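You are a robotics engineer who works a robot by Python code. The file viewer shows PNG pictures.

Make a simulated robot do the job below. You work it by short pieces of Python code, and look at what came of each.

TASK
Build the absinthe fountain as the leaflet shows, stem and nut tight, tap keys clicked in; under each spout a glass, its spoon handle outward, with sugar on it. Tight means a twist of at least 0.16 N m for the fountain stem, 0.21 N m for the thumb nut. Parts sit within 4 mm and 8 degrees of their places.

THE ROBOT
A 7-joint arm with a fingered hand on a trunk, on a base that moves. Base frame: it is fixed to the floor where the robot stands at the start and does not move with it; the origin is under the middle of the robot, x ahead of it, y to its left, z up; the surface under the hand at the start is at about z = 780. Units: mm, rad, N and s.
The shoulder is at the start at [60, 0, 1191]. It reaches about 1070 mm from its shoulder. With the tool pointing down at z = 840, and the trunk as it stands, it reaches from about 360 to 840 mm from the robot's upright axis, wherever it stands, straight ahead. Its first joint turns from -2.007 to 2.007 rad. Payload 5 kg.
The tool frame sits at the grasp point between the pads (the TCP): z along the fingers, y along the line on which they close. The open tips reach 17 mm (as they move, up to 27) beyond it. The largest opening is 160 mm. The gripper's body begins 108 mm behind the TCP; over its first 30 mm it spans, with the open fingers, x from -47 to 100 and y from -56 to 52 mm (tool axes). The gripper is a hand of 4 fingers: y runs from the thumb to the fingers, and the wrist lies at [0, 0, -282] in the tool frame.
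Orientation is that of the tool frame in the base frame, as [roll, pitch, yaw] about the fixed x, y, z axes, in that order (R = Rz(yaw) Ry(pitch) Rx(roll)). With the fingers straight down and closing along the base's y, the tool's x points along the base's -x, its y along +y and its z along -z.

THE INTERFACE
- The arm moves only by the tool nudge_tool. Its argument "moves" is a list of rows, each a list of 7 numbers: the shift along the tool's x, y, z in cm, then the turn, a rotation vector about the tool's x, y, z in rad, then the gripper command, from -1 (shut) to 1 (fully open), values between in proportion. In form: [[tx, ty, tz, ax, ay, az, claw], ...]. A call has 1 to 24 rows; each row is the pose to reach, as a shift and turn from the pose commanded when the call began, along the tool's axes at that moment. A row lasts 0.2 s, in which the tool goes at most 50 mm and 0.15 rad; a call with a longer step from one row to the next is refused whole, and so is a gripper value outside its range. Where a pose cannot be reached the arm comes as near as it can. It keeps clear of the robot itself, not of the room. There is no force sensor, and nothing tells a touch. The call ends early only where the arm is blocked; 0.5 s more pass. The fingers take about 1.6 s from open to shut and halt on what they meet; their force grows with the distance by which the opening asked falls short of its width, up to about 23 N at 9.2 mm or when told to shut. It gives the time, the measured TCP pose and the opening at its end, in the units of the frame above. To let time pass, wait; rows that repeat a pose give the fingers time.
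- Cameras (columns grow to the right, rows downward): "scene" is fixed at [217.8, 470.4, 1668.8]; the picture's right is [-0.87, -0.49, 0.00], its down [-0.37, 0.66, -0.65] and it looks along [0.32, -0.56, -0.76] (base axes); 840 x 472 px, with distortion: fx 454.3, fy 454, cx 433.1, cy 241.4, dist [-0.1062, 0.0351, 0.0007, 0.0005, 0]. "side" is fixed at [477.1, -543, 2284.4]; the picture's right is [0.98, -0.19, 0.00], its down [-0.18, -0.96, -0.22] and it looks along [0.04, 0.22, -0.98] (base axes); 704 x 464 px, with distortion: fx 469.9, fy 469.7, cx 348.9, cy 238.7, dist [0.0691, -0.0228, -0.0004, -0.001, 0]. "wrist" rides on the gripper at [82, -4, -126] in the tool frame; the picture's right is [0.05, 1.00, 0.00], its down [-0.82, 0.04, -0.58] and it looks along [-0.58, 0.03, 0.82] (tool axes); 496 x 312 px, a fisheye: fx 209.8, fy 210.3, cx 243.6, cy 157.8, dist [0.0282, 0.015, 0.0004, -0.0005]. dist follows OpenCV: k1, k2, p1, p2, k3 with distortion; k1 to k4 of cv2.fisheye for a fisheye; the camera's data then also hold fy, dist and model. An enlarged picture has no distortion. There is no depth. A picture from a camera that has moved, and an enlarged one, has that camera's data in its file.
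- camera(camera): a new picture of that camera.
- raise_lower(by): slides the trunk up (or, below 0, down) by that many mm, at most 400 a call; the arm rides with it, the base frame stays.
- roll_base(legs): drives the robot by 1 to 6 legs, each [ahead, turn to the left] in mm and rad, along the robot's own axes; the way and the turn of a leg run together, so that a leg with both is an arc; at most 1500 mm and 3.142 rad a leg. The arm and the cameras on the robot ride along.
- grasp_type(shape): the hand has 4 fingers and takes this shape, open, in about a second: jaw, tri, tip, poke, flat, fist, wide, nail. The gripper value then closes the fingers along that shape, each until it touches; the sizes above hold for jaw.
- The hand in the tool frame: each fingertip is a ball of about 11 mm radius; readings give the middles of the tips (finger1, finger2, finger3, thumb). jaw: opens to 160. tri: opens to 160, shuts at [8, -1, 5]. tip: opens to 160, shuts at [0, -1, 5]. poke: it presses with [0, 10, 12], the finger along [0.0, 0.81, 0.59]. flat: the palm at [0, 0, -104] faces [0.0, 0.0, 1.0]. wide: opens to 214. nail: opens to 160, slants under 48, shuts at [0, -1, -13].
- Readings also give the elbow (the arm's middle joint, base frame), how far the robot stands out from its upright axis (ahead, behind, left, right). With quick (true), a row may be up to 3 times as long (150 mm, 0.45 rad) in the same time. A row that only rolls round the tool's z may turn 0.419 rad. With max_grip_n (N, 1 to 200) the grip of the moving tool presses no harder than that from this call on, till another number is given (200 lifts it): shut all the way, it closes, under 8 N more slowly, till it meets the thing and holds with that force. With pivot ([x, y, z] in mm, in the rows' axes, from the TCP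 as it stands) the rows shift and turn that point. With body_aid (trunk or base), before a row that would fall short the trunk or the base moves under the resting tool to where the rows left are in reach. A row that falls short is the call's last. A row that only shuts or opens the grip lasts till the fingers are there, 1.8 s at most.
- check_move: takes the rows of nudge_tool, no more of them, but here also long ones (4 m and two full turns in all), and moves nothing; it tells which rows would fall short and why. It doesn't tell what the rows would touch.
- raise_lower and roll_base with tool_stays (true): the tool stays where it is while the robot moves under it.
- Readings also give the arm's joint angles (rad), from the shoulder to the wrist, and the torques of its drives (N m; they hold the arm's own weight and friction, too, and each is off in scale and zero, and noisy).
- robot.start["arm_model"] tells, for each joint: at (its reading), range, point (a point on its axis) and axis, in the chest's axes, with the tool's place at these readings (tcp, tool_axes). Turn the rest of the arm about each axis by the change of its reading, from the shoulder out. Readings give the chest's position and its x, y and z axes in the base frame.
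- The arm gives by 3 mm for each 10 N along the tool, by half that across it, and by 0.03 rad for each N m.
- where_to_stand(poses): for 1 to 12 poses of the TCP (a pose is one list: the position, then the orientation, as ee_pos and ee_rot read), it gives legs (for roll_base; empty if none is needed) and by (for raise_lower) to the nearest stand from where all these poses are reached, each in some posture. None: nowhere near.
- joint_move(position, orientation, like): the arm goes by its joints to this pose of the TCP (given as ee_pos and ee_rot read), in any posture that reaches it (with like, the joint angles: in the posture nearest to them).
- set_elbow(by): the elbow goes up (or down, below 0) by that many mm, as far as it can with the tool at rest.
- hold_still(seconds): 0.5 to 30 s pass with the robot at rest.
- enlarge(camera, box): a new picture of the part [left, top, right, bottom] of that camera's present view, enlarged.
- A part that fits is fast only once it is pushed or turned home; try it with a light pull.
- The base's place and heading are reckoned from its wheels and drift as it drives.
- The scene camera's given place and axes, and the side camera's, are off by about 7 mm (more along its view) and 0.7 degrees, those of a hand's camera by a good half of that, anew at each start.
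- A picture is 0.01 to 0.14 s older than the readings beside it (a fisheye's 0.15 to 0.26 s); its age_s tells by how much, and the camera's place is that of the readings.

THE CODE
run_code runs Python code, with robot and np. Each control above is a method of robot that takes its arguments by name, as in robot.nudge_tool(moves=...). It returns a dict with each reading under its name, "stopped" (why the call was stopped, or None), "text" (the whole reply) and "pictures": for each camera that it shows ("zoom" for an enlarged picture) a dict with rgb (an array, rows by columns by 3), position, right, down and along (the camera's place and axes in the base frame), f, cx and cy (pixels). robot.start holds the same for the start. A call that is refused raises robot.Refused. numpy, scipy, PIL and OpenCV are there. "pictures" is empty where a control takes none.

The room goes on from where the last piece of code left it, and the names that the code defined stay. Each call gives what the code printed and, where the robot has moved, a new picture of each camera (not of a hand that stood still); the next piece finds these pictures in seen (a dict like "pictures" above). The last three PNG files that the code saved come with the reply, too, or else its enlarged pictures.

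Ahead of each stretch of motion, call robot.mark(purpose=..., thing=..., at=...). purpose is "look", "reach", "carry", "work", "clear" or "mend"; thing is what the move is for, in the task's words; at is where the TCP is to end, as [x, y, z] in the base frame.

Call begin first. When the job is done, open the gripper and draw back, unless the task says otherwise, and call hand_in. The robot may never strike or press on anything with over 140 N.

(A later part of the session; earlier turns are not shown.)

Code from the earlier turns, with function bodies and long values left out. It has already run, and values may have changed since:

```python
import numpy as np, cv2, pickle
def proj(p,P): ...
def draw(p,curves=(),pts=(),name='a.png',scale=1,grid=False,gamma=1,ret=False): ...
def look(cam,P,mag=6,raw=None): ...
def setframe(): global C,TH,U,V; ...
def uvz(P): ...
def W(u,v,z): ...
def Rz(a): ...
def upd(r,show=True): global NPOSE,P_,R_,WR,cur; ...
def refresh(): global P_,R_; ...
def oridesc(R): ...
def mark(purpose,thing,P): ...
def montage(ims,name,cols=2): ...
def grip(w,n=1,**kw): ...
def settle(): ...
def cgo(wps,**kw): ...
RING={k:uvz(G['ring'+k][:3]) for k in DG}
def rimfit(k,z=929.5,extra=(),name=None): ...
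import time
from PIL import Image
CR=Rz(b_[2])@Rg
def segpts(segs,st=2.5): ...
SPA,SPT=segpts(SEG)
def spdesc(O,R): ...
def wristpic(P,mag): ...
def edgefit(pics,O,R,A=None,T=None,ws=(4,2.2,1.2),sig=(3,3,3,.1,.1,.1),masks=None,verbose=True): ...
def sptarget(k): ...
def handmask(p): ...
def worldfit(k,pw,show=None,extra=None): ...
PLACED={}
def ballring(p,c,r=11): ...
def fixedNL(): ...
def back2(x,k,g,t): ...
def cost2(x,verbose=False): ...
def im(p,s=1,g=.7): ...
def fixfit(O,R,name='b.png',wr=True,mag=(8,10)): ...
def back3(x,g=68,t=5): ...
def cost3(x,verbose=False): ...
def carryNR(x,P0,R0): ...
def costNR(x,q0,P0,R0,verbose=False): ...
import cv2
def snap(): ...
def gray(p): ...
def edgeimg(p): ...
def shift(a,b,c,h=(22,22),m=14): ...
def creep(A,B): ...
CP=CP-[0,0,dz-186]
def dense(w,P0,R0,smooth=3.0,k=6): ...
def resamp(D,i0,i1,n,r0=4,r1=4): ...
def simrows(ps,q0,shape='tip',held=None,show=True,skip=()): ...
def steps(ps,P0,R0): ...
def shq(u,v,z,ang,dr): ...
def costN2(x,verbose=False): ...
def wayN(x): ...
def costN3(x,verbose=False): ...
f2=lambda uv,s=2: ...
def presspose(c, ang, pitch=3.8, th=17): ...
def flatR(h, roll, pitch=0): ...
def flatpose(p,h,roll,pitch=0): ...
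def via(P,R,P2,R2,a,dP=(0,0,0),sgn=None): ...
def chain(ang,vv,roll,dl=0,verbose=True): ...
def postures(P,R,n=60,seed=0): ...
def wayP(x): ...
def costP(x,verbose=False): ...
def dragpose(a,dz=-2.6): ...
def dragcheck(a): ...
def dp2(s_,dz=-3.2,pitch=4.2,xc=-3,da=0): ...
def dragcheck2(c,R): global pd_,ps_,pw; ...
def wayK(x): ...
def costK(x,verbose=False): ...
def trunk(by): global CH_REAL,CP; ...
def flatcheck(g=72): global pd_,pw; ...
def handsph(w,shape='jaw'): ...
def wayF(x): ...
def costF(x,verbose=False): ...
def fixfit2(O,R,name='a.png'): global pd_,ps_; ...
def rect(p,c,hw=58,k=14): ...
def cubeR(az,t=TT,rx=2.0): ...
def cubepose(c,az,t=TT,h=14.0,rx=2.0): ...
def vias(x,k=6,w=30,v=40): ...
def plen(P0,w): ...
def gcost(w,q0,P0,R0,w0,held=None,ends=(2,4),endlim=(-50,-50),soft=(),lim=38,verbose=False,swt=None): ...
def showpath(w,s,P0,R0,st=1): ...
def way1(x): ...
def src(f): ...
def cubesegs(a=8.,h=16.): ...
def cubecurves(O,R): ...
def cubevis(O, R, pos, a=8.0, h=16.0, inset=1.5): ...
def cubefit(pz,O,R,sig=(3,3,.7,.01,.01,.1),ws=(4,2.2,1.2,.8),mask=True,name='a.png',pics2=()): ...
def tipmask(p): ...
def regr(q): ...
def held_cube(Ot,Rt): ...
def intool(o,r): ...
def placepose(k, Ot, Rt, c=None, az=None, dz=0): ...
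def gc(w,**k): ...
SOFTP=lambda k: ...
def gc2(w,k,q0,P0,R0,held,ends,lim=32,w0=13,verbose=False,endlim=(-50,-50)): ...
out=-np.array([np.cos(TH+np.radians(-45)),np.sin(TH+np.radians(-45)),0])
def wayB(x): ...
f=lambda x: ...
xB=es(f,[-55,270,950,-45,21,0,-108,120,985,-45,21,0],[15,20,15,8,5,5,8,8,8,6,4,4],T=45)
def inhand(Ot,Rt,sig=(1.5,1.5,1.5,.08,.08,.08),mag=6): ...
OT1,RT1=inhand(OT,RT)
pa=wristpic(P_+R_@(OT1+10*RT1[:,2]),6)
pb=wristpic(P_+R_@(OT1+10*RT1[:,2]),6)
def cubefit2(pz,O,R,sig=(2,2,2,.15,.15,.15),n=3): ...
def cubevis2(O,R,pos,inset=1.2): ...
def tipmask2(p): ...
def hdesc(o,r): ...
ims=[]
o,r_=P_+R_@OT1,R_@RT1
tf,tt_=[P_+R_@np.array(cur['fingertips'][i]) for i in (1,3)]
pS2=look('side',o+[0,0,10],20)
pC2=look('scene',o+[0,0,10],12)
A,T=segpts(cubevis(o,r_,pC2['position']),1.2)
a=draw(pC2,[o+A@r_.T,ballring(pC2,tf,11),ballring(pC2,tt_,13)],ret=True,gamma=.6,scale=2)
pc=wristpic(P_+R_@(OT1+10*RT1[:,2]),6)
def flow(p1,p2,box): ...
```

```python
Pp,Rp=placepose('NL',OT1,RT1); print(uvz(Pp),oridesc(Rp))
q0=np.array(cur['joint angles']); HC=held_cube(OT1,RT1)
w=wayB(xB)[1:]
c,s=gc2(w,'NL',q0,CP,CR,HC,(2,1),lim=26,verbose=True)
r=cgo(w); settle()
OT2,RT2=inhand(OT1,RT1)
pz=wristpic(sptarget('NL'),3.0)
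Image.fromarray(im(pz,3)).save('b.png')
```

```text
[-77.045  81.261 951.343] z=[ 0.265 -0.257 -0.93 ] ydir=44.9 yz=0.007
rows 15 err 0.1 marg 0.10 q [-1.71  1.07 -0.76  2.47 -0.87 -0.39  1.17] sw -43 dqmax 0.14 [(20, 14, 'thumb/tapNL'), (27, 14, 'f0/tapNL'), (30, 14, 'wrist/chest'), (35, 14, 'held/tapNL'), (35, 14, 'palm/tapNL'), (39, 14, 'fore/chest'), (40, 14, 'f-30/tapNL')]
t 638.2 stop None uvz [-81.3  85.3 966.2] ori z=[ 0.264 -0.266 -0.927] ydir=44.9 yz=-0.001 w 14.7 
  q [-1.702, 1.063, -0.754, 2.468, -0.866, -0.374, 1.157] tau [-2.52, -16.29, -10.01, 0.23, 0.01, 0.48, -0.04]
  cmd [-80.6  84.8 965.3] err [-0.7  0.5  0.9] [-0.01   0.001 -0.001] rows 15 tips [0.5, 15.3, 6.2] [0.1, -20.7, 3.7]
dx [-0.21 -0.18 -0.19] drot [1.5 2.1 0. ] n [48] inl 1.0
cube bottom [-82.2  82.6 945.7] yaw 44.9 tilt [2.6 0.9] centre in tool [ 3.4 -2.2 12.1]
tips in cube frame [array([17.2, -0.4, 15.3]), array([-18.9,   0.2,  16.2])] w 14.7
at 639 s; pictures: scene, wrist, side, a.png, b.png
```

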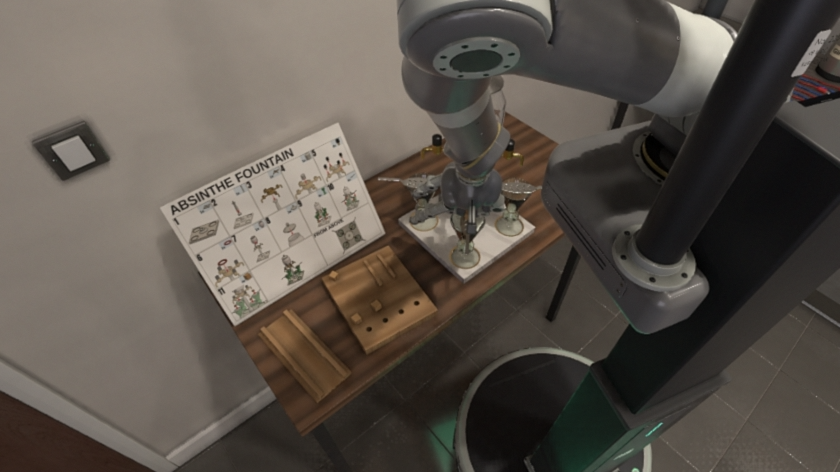

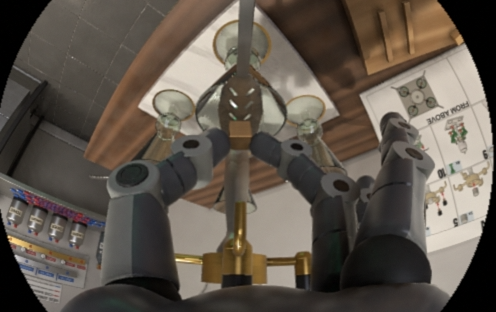

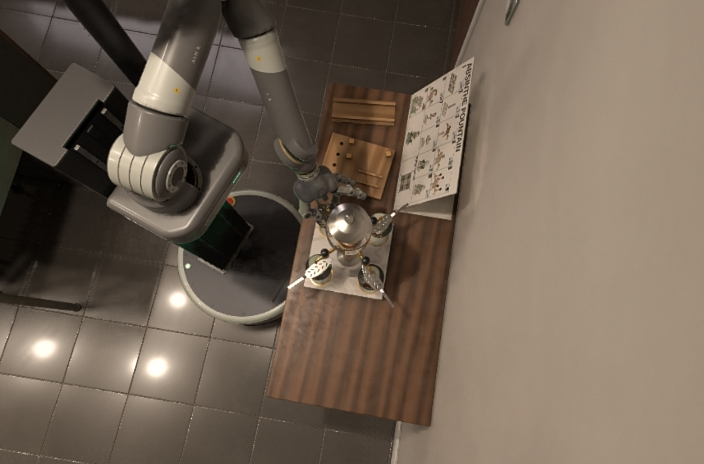

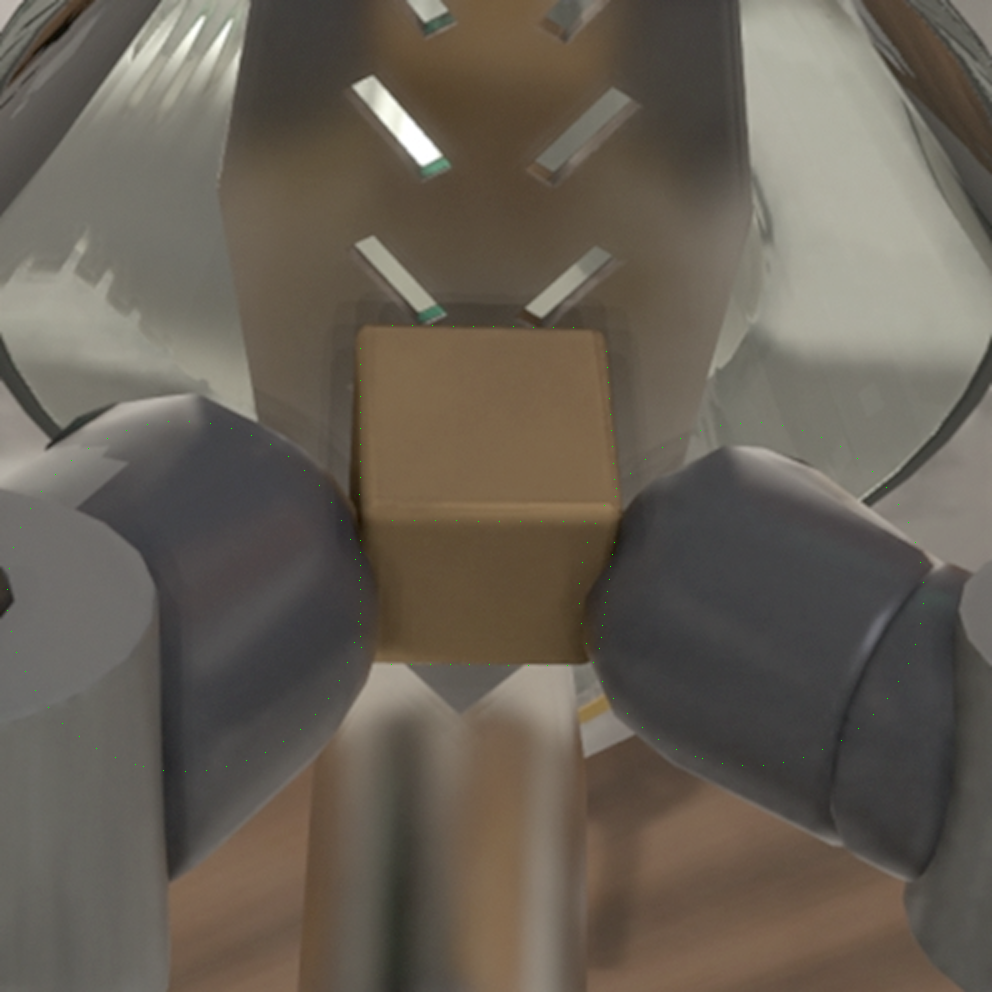

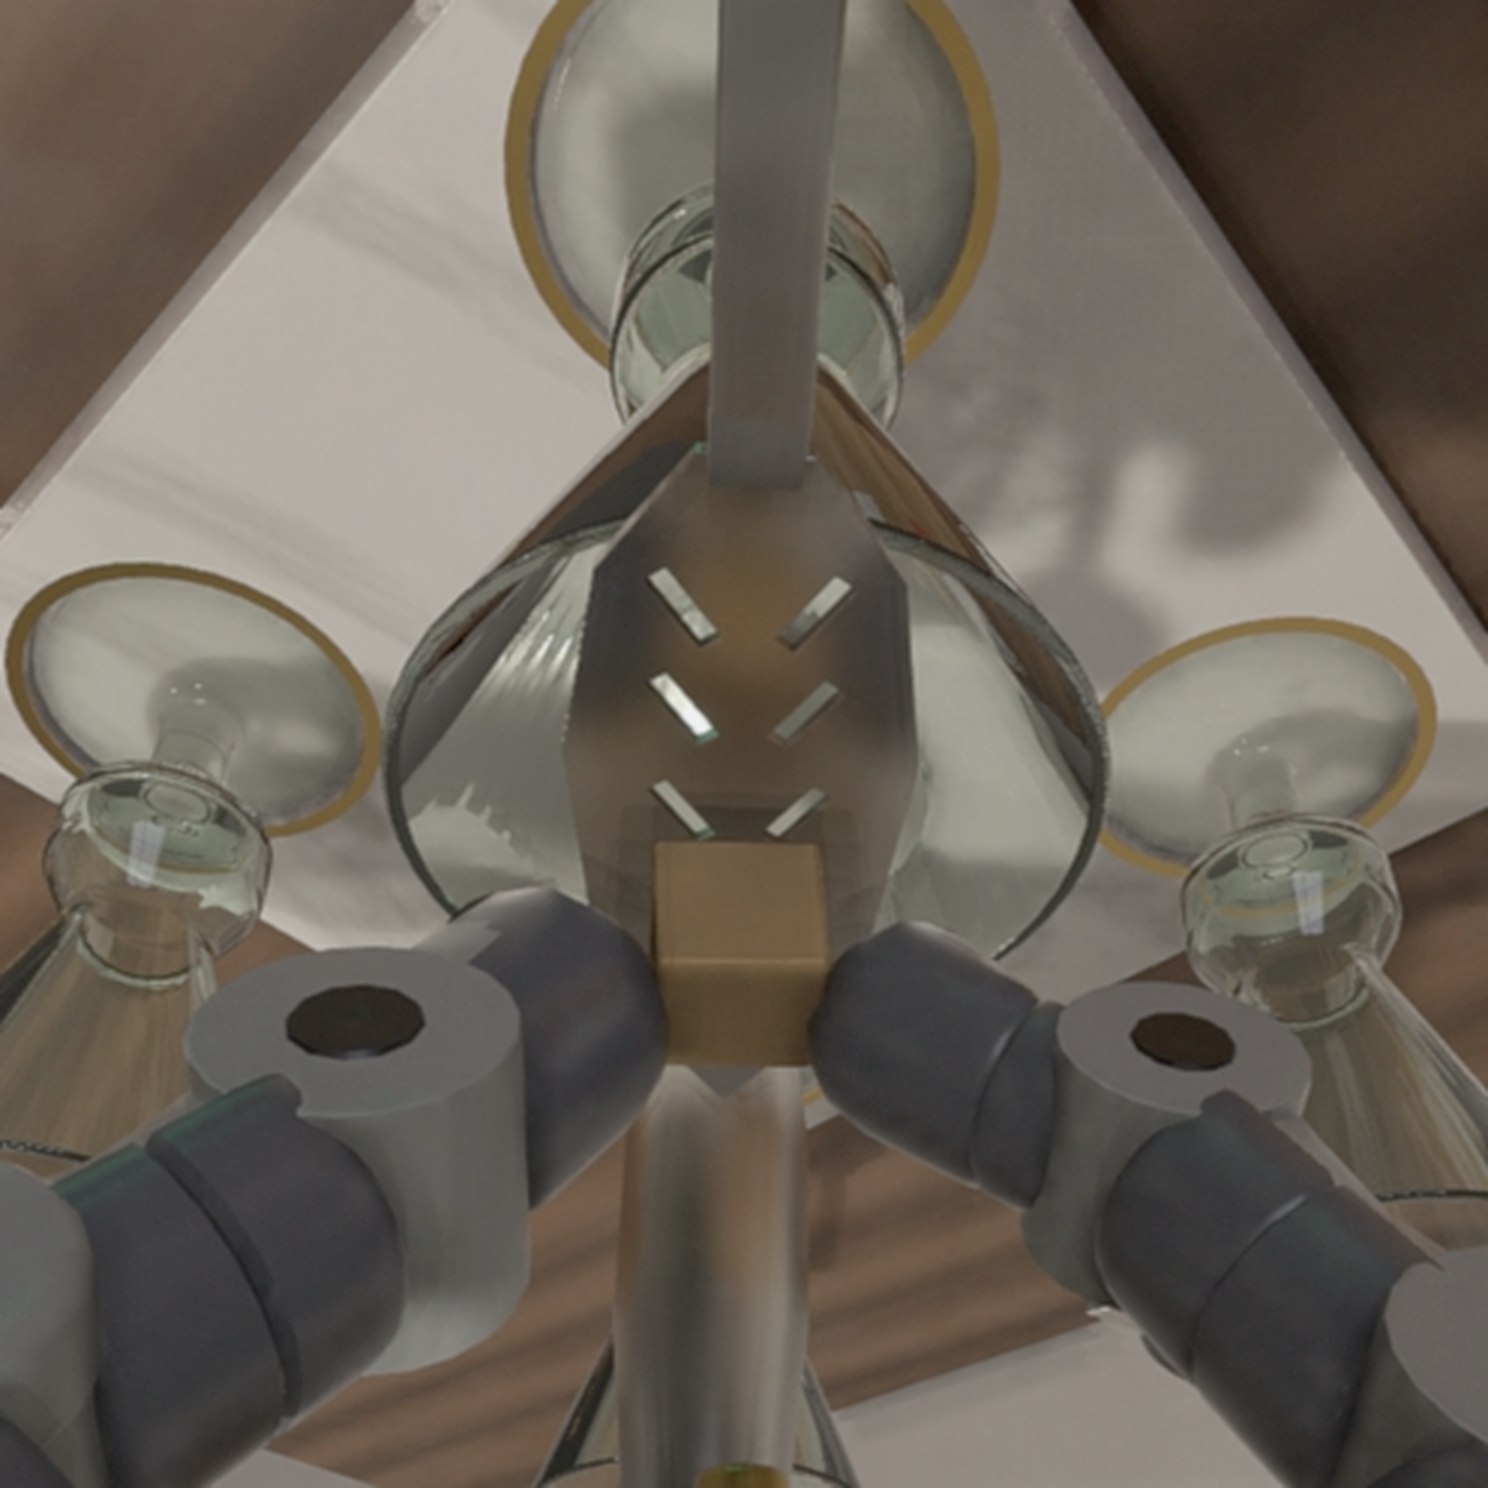

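```python
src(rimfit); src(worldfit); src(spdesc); print(PLACED['NL'], RING['NL']); print(SPA.min(0),SPA.max(0))
```

```text
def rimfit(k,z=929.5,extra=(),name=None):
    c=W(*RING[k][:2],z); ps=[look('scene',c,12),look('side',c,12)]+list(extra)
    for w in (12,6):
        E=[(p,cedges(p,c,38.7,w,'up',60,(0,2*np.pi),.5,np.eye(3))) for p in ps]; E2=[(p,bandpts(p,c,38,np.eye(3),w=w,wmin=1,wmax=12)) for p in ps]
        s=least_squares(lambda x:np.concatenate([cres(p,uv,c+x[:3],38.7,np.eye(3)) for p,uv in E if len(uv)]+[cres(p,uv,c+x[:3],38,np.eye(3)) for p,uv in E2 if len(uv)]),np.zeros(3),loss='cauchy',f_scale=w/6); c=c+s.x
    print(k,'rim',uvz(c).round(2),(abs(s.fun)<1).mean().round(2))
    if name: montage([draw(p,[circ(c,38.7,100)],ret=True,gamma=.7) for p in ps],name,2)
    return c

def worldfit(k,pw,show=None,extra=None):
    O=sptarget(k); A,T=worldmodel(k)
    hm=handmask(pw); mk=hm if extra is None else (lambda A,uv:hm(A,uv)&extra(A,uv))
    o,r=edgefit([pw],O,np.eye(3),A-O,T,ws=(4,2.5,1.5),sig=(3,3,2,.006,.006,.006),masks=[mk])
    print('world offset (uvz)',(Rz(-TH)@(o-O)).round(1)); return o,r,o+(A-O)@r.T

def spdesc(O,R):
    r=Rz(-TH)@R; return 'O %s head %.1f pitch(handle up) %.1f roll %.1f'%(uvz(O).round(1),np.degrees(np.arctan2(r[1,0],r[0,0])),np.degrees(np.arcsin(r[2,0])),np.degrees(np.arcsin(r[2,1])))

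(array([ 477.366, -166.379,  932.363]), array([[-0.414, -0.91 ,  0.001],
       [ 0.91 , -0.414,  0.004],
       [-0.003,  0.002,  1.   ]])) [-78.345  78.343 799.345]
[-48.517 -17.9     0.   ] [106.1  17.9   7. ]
at 639 s; pictures: none, as the robot has not moved
```

```python
def cubemask(p,Ot,Rt):
    cs=np.array([[x,y,z] for x in (-9.5,9.5) for y in (-9.5,9.5) for z in (-1.5,17.5)]); hull=cv2.convexHull(proj(p,P_+R_@Ot+cs@(R_@Rt).T).astype(np.float32))
    return lambda A,uv:np.array([cv2.pointPolygonTest(hull,(float(a),float(b)),False)<0 for a,b in uv])
def spoonwrist(k,Ot=None,Rt=None,mag=2.6):
    O,R=PLACED[k]; pw=wristpic(O+R@[20,0,0],mag); hm=handmask(pw); cm=cubemask(pw,Ot,Rt) if Ot is not None else (lambda A,uv:np.ones(len(uv),bool))
    o,r=edgefit([pw],O-[0,0,1],R,ws=(3,1.8,1.0),sig=(3,3,2,.006,.006,.04),masks=[lambda A,uv:hm(A,uv)&cm(A,uv)])
    print('spoon',spdesc(o,r),' fixed-cam',spdesc(O,R))
    ow,rw,pts=worldfit(k,pw,extra=cm)
    Image.fromarray(np.array(draw(pw,[o+SPA@r.T,pts],ret=True,gamma=.7,scale=3))).save('b.png')
    print('target',uvz(sptarget(k)).round(1),'-> by wrist',uvz(ow).round(1))
    return o,r,ow
so,sr,ow=spoonwrist('NL',OT2,RT2)
```

```text
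dx [0.3  0.47 1.88] drot [-0.  -0.  -0.1] n [83] inl 0.89
spoon O [-78.1  78.4 933.2] head 134.8 pitch(handle up) -0.2 roll 0.1  fixed-cam O [-77.6  78.5 932.4] head 135.0 pitch(handle up) -0.2 roll 0.1
dx [-1.06  1.59  2.6 ] drot [-0.1  0.  -0. ] n [368] inl 0.7
world offset (uvz) [-1.5  1.1  2.6]
target [-78.   79.1 931. ] -> by wrist [-79.5  80.2 933.6]
at 639 s; pictures: b.png
```

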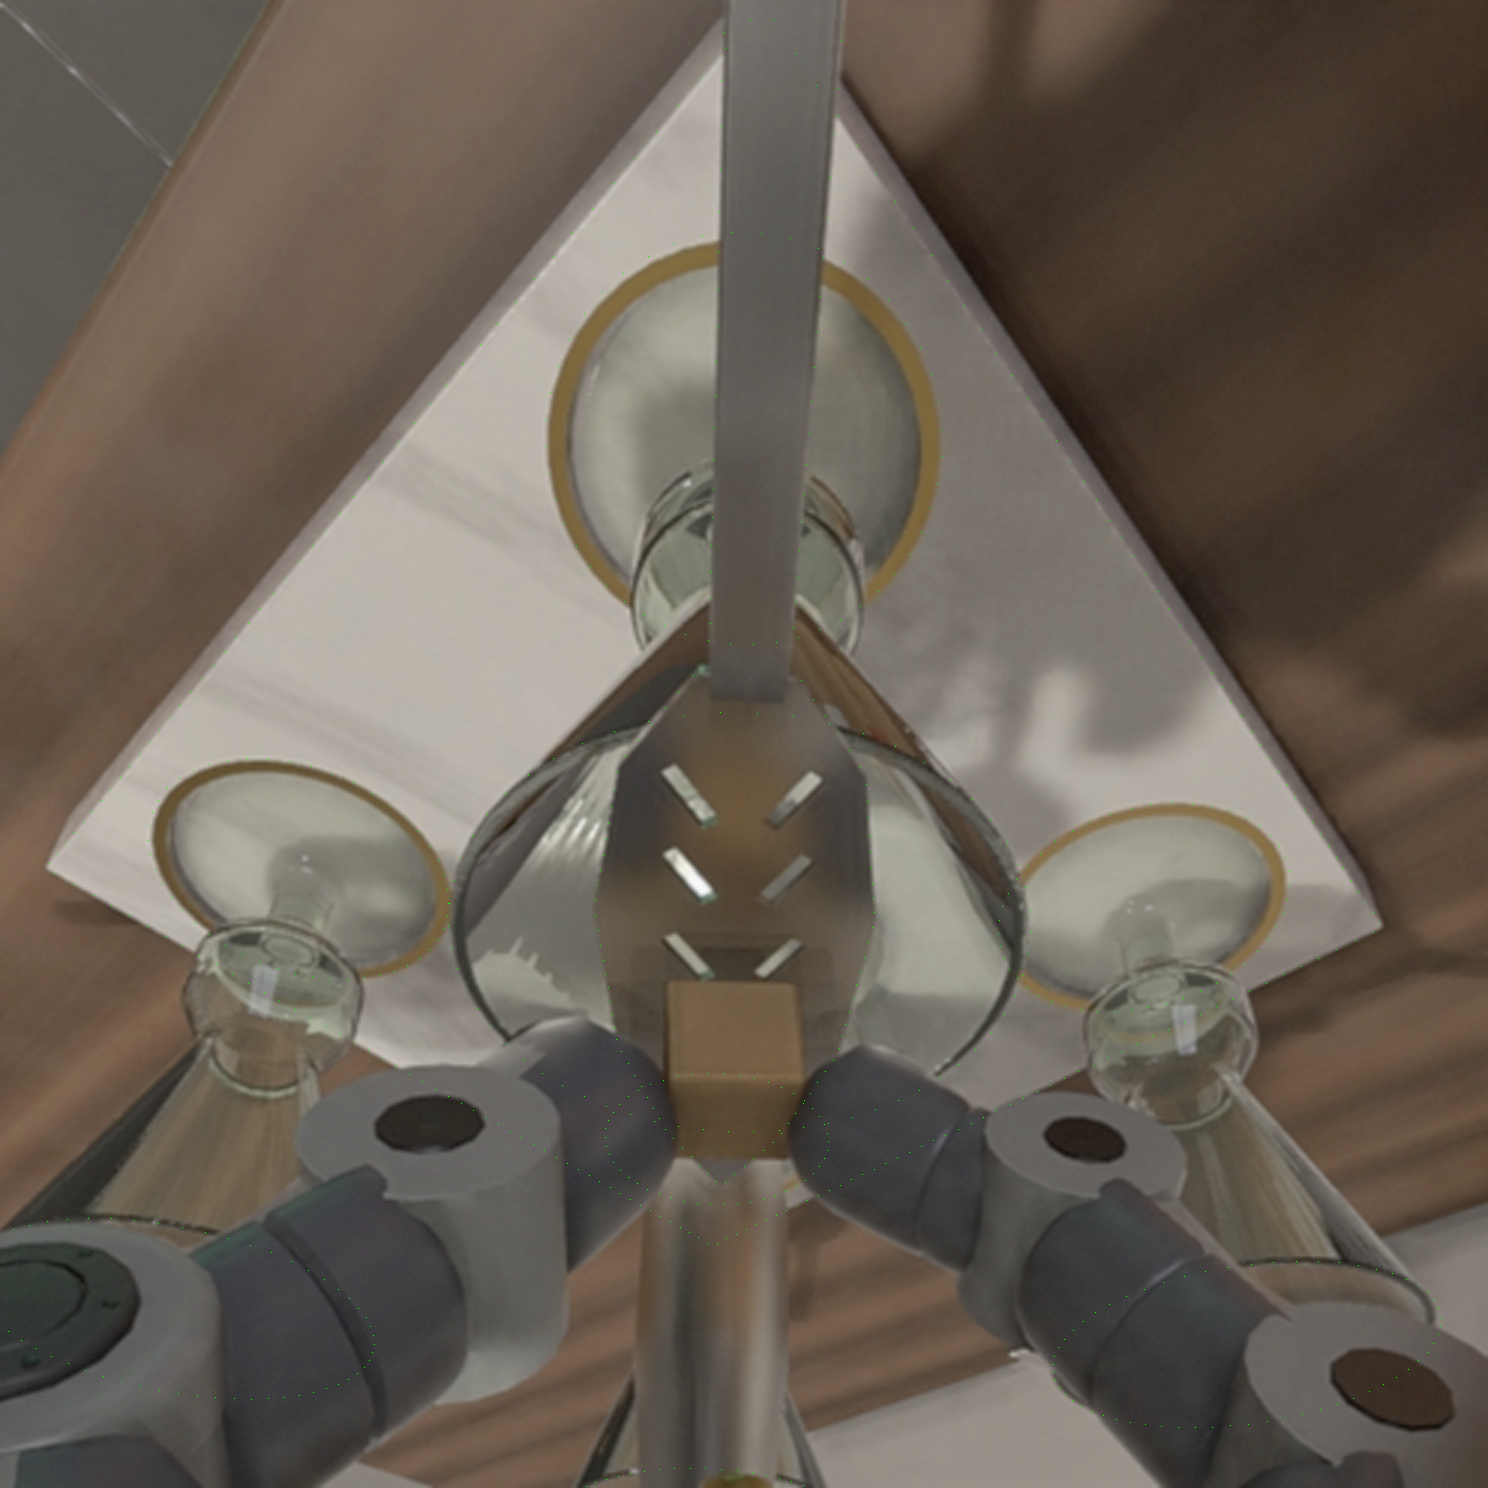

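```python
def cubenow(Ot,Rt): return P_+R_@Ot
tg=W(-79.0,79.6,934.3)
d=tg-cubenow(OT2,RT2); print(Rz(-TH)@d)
Pt=P_+d
r=cgo([(Pt,CR,None,5)],smooth=1.6); settle()
OT3,RT3=inhand(OT2,RT2)
so,sr,ow=spoonwrist('NL',OT3,RT3)
print('cube in spoon frame',(sr.T@(cubenow(OT3,RT3)-so)).round(1),'cube-target',(Rz(-TH)@(cubenow(OT3,RT3)-ow)).round(1))
```

```text
[  3.152  -2.991 -11.392]
t 639.7 stop None uvz [-77.1  80.4 954.6] ori z=[ 0.263 -0.266 -0.927] ydir=44.7 yz=-0.001 w 14.7 
  q [-1.691, 1.107, -0.747, 2.45, -0.824, -0.401, 1.147] tau [-1.89, -16.84, -9.39, 0.8, 0.13, 0.36, -0.13]
  cmd [-78.   82.2 954.8] err [ 0.9 -1.9 -0.2] [-0.007  0.001 -0.003] rows 4 tips [0.5, 15.3, 6.2] [0.1, -20.7, 3.7]
dx [-0.18 -0.01 -0.13] drot [ 0.5  0.6 -0.6] n [48] inl 1.0
cube bottom [-79.2  77.9 934.1] yaw 44.3 tilt [3.3 1. ] centre in tool [ 3.4 -2.3 12.3]
tips in cube frame [array([17.2, -0.1, 15.7]), array([-18.9,   0.2,  16.2])] w 14.7
dx [-0.4   1.53  1.87] drot [-0.   0.2 -0.1] n [80] inl 0.92
spoon O [-78.4  77.1 933.2] head 134.9 pitch(handle up) -0.4 roll 0.1  fixed-cam O [-77.6  78.5 932.4] head 135.0 pitch(handle up) -0.2 roll 0.1
dx [-1.64 -0.02  2.44] drot [-0.   0.   0.1] n [358] inl 0.6
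world offset (uvz) [-1.5 -0.6  2.4]
target [-78.   79.1 931. ] -> by wrist [-79.5  78.5 933.4]
cube in spoon frame [1.1 0.1 0.8] cube-target [ 0.3 -0.6  0.6]
at 640 s; pictures: scene, wrist, side, a.png, b.png
```

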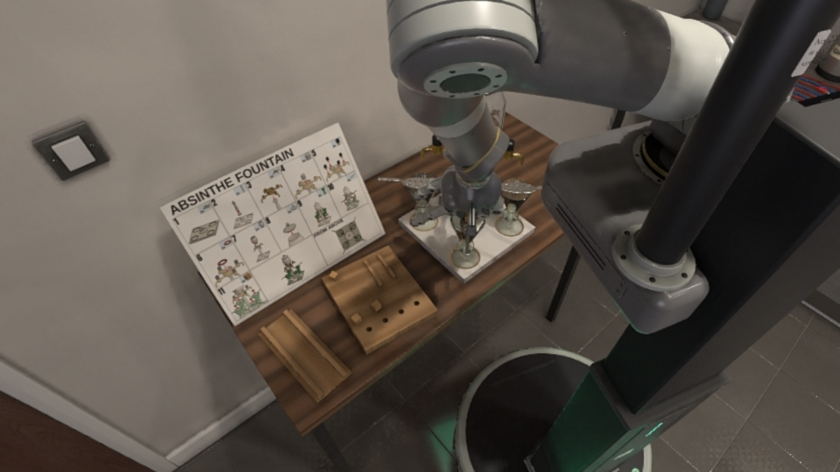

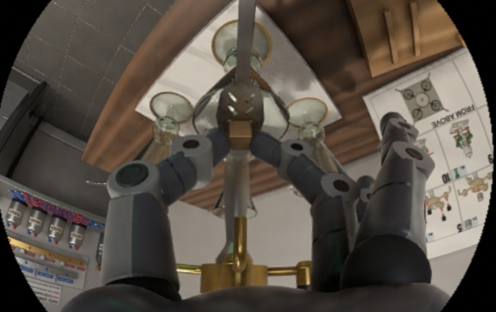

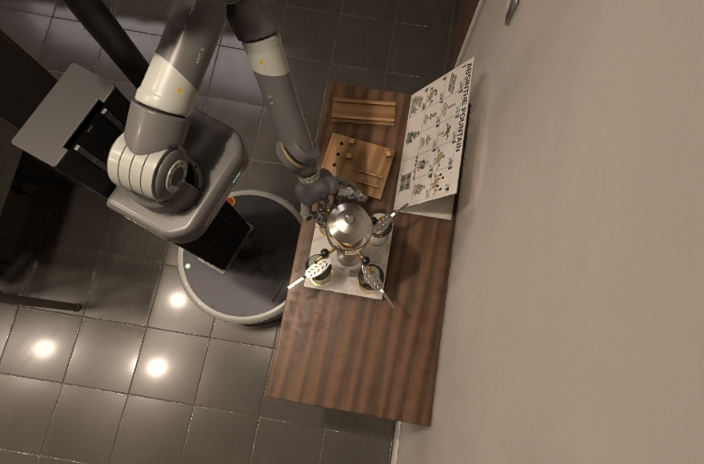

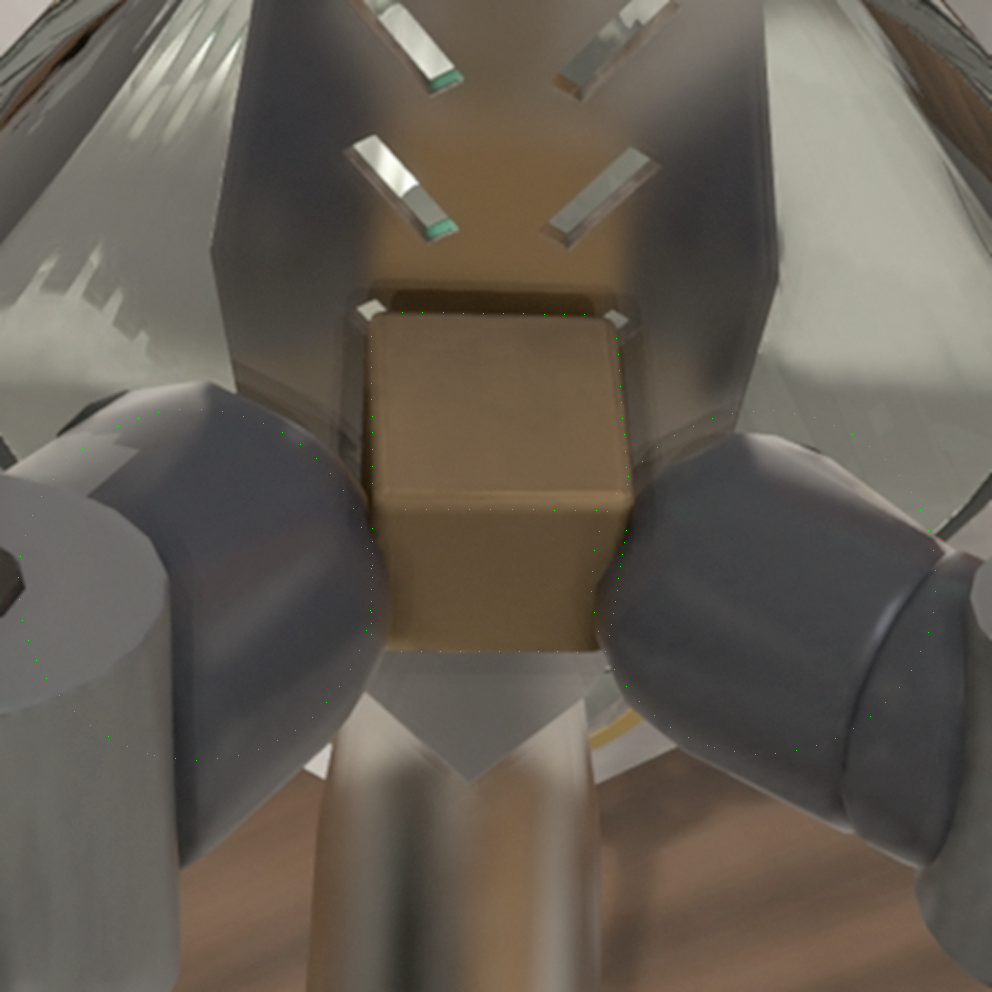

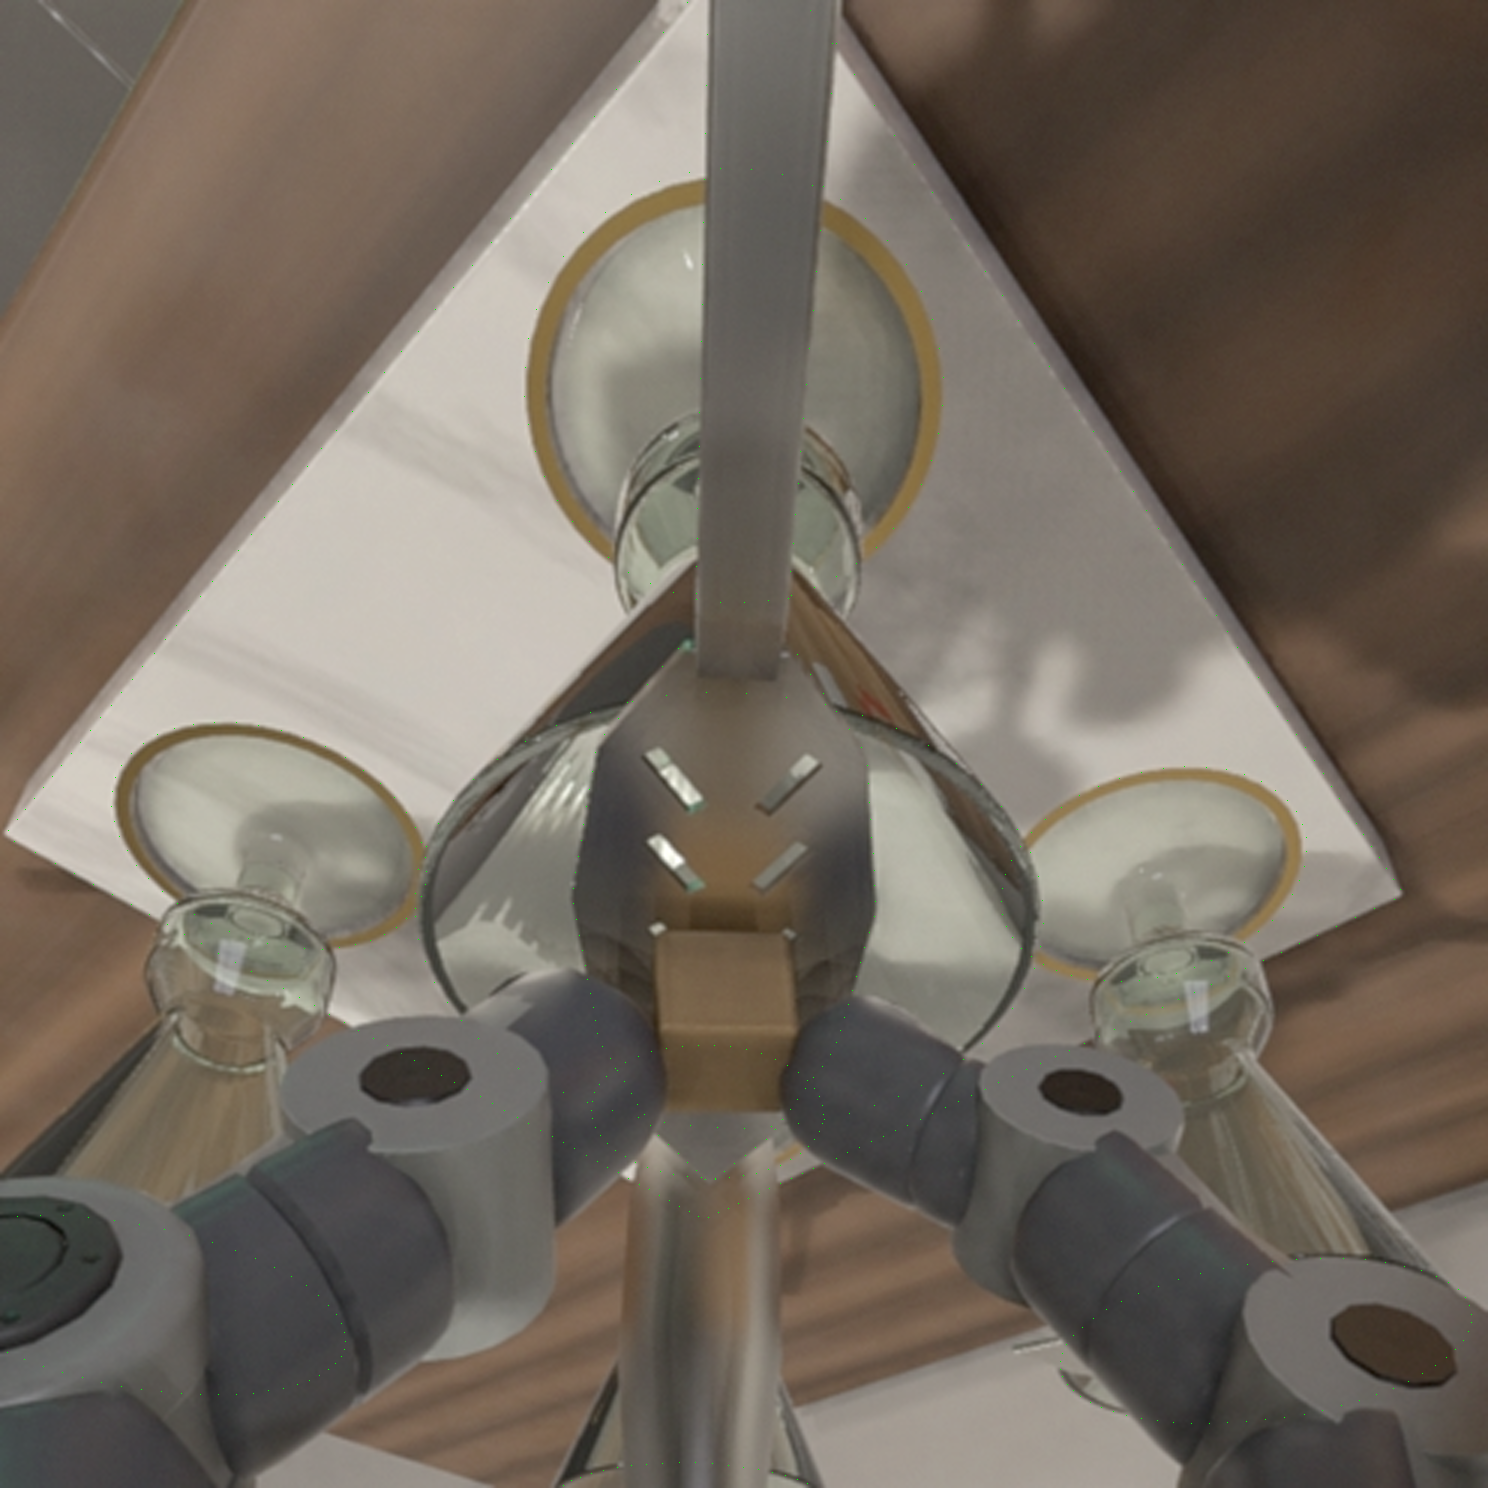

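```python
mark('clear','sugar cube',P_+out*40+[0,0,20])
r=grip(27)
def laid(k,O,R):
    so,sr,ow=spoonwrist(k,*intool(O,R))
    yaw=np.arctan2(R[1,0],R[0,0]); Rq=Rz(yaw); O=np.r_[O[:2],so[2]]
    pz=wristpic(O+[0,0,8],6); o,r=cubefit(pz,O,Rq,sig=(2.5,2.5,.3,.01,.01,.1),ws=(3,1.8,1,.7))
    print('cube in spoon frame',(sr.T@(o-so)).round(1),'cube-target',(Rz(-TH)@(o-ow)).round(1)); return o,r
oN,rN=laid('NL',cubenow(OT3,RT3),R_@RT3)
```

```text
t 641.6 stop None uvz [-77.8  80.8 954.6] ori z=[ 0.264 -0.266 -0.927] ydir=44.8 yz=0.001 w 27.5 
  q [-1.693, 1.108, -0.747, 2.452, -0.82, -0.405, 1.145] tau [-1.34, -17.14, -8.9, -0.07, 0.05, 0.48, 0.0]
  cmd [-77.8  81.8 954.8] err [-0.  -0.9 -0.2] [-0.005 -0.    -0.002] rows 1 tips [0.0, 24.1, 6.5] [0.6, -26.5, 3.8]
dx [-0.32  0.83  2.05] drot [ 0.   0.2 -0. ] n [92] inl 0.89
spoon O [-77.9  77.7 933.4] head 134.9 pitch(handle up) -0.4 roll 0.1  fixed-cam O [-77.6  78.5 932.4] head 135.0 pitch(handle up) -0.2 roll 0.1
dx [-0.66  3.2   4.29] drot [-0.2 -0.  -0. ] n [344] inl 0.53
world offset (uvz) [-1.7  2.8  4.3]
target [-78.   79.1 931. ] -> by wrist [-79.7  81.9 935.3]
dx [ 0.72 -0.42  0.06] drot [ 0.2 -0.1 -1. ] n [70] inl 1.0
cube bottom [-78.1  78.3 933.5] yaw 43.3 tilt [ 0.1 -0.2] centre in tool [ 3.4 -2.  12.8]
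cube in spoon frame [ 0.6 -0.3  0.1] cube-target [ 1.6 -3.6 -1.8]
at 642 s; pictures: scene, wrist, side, b.png, a.png
```

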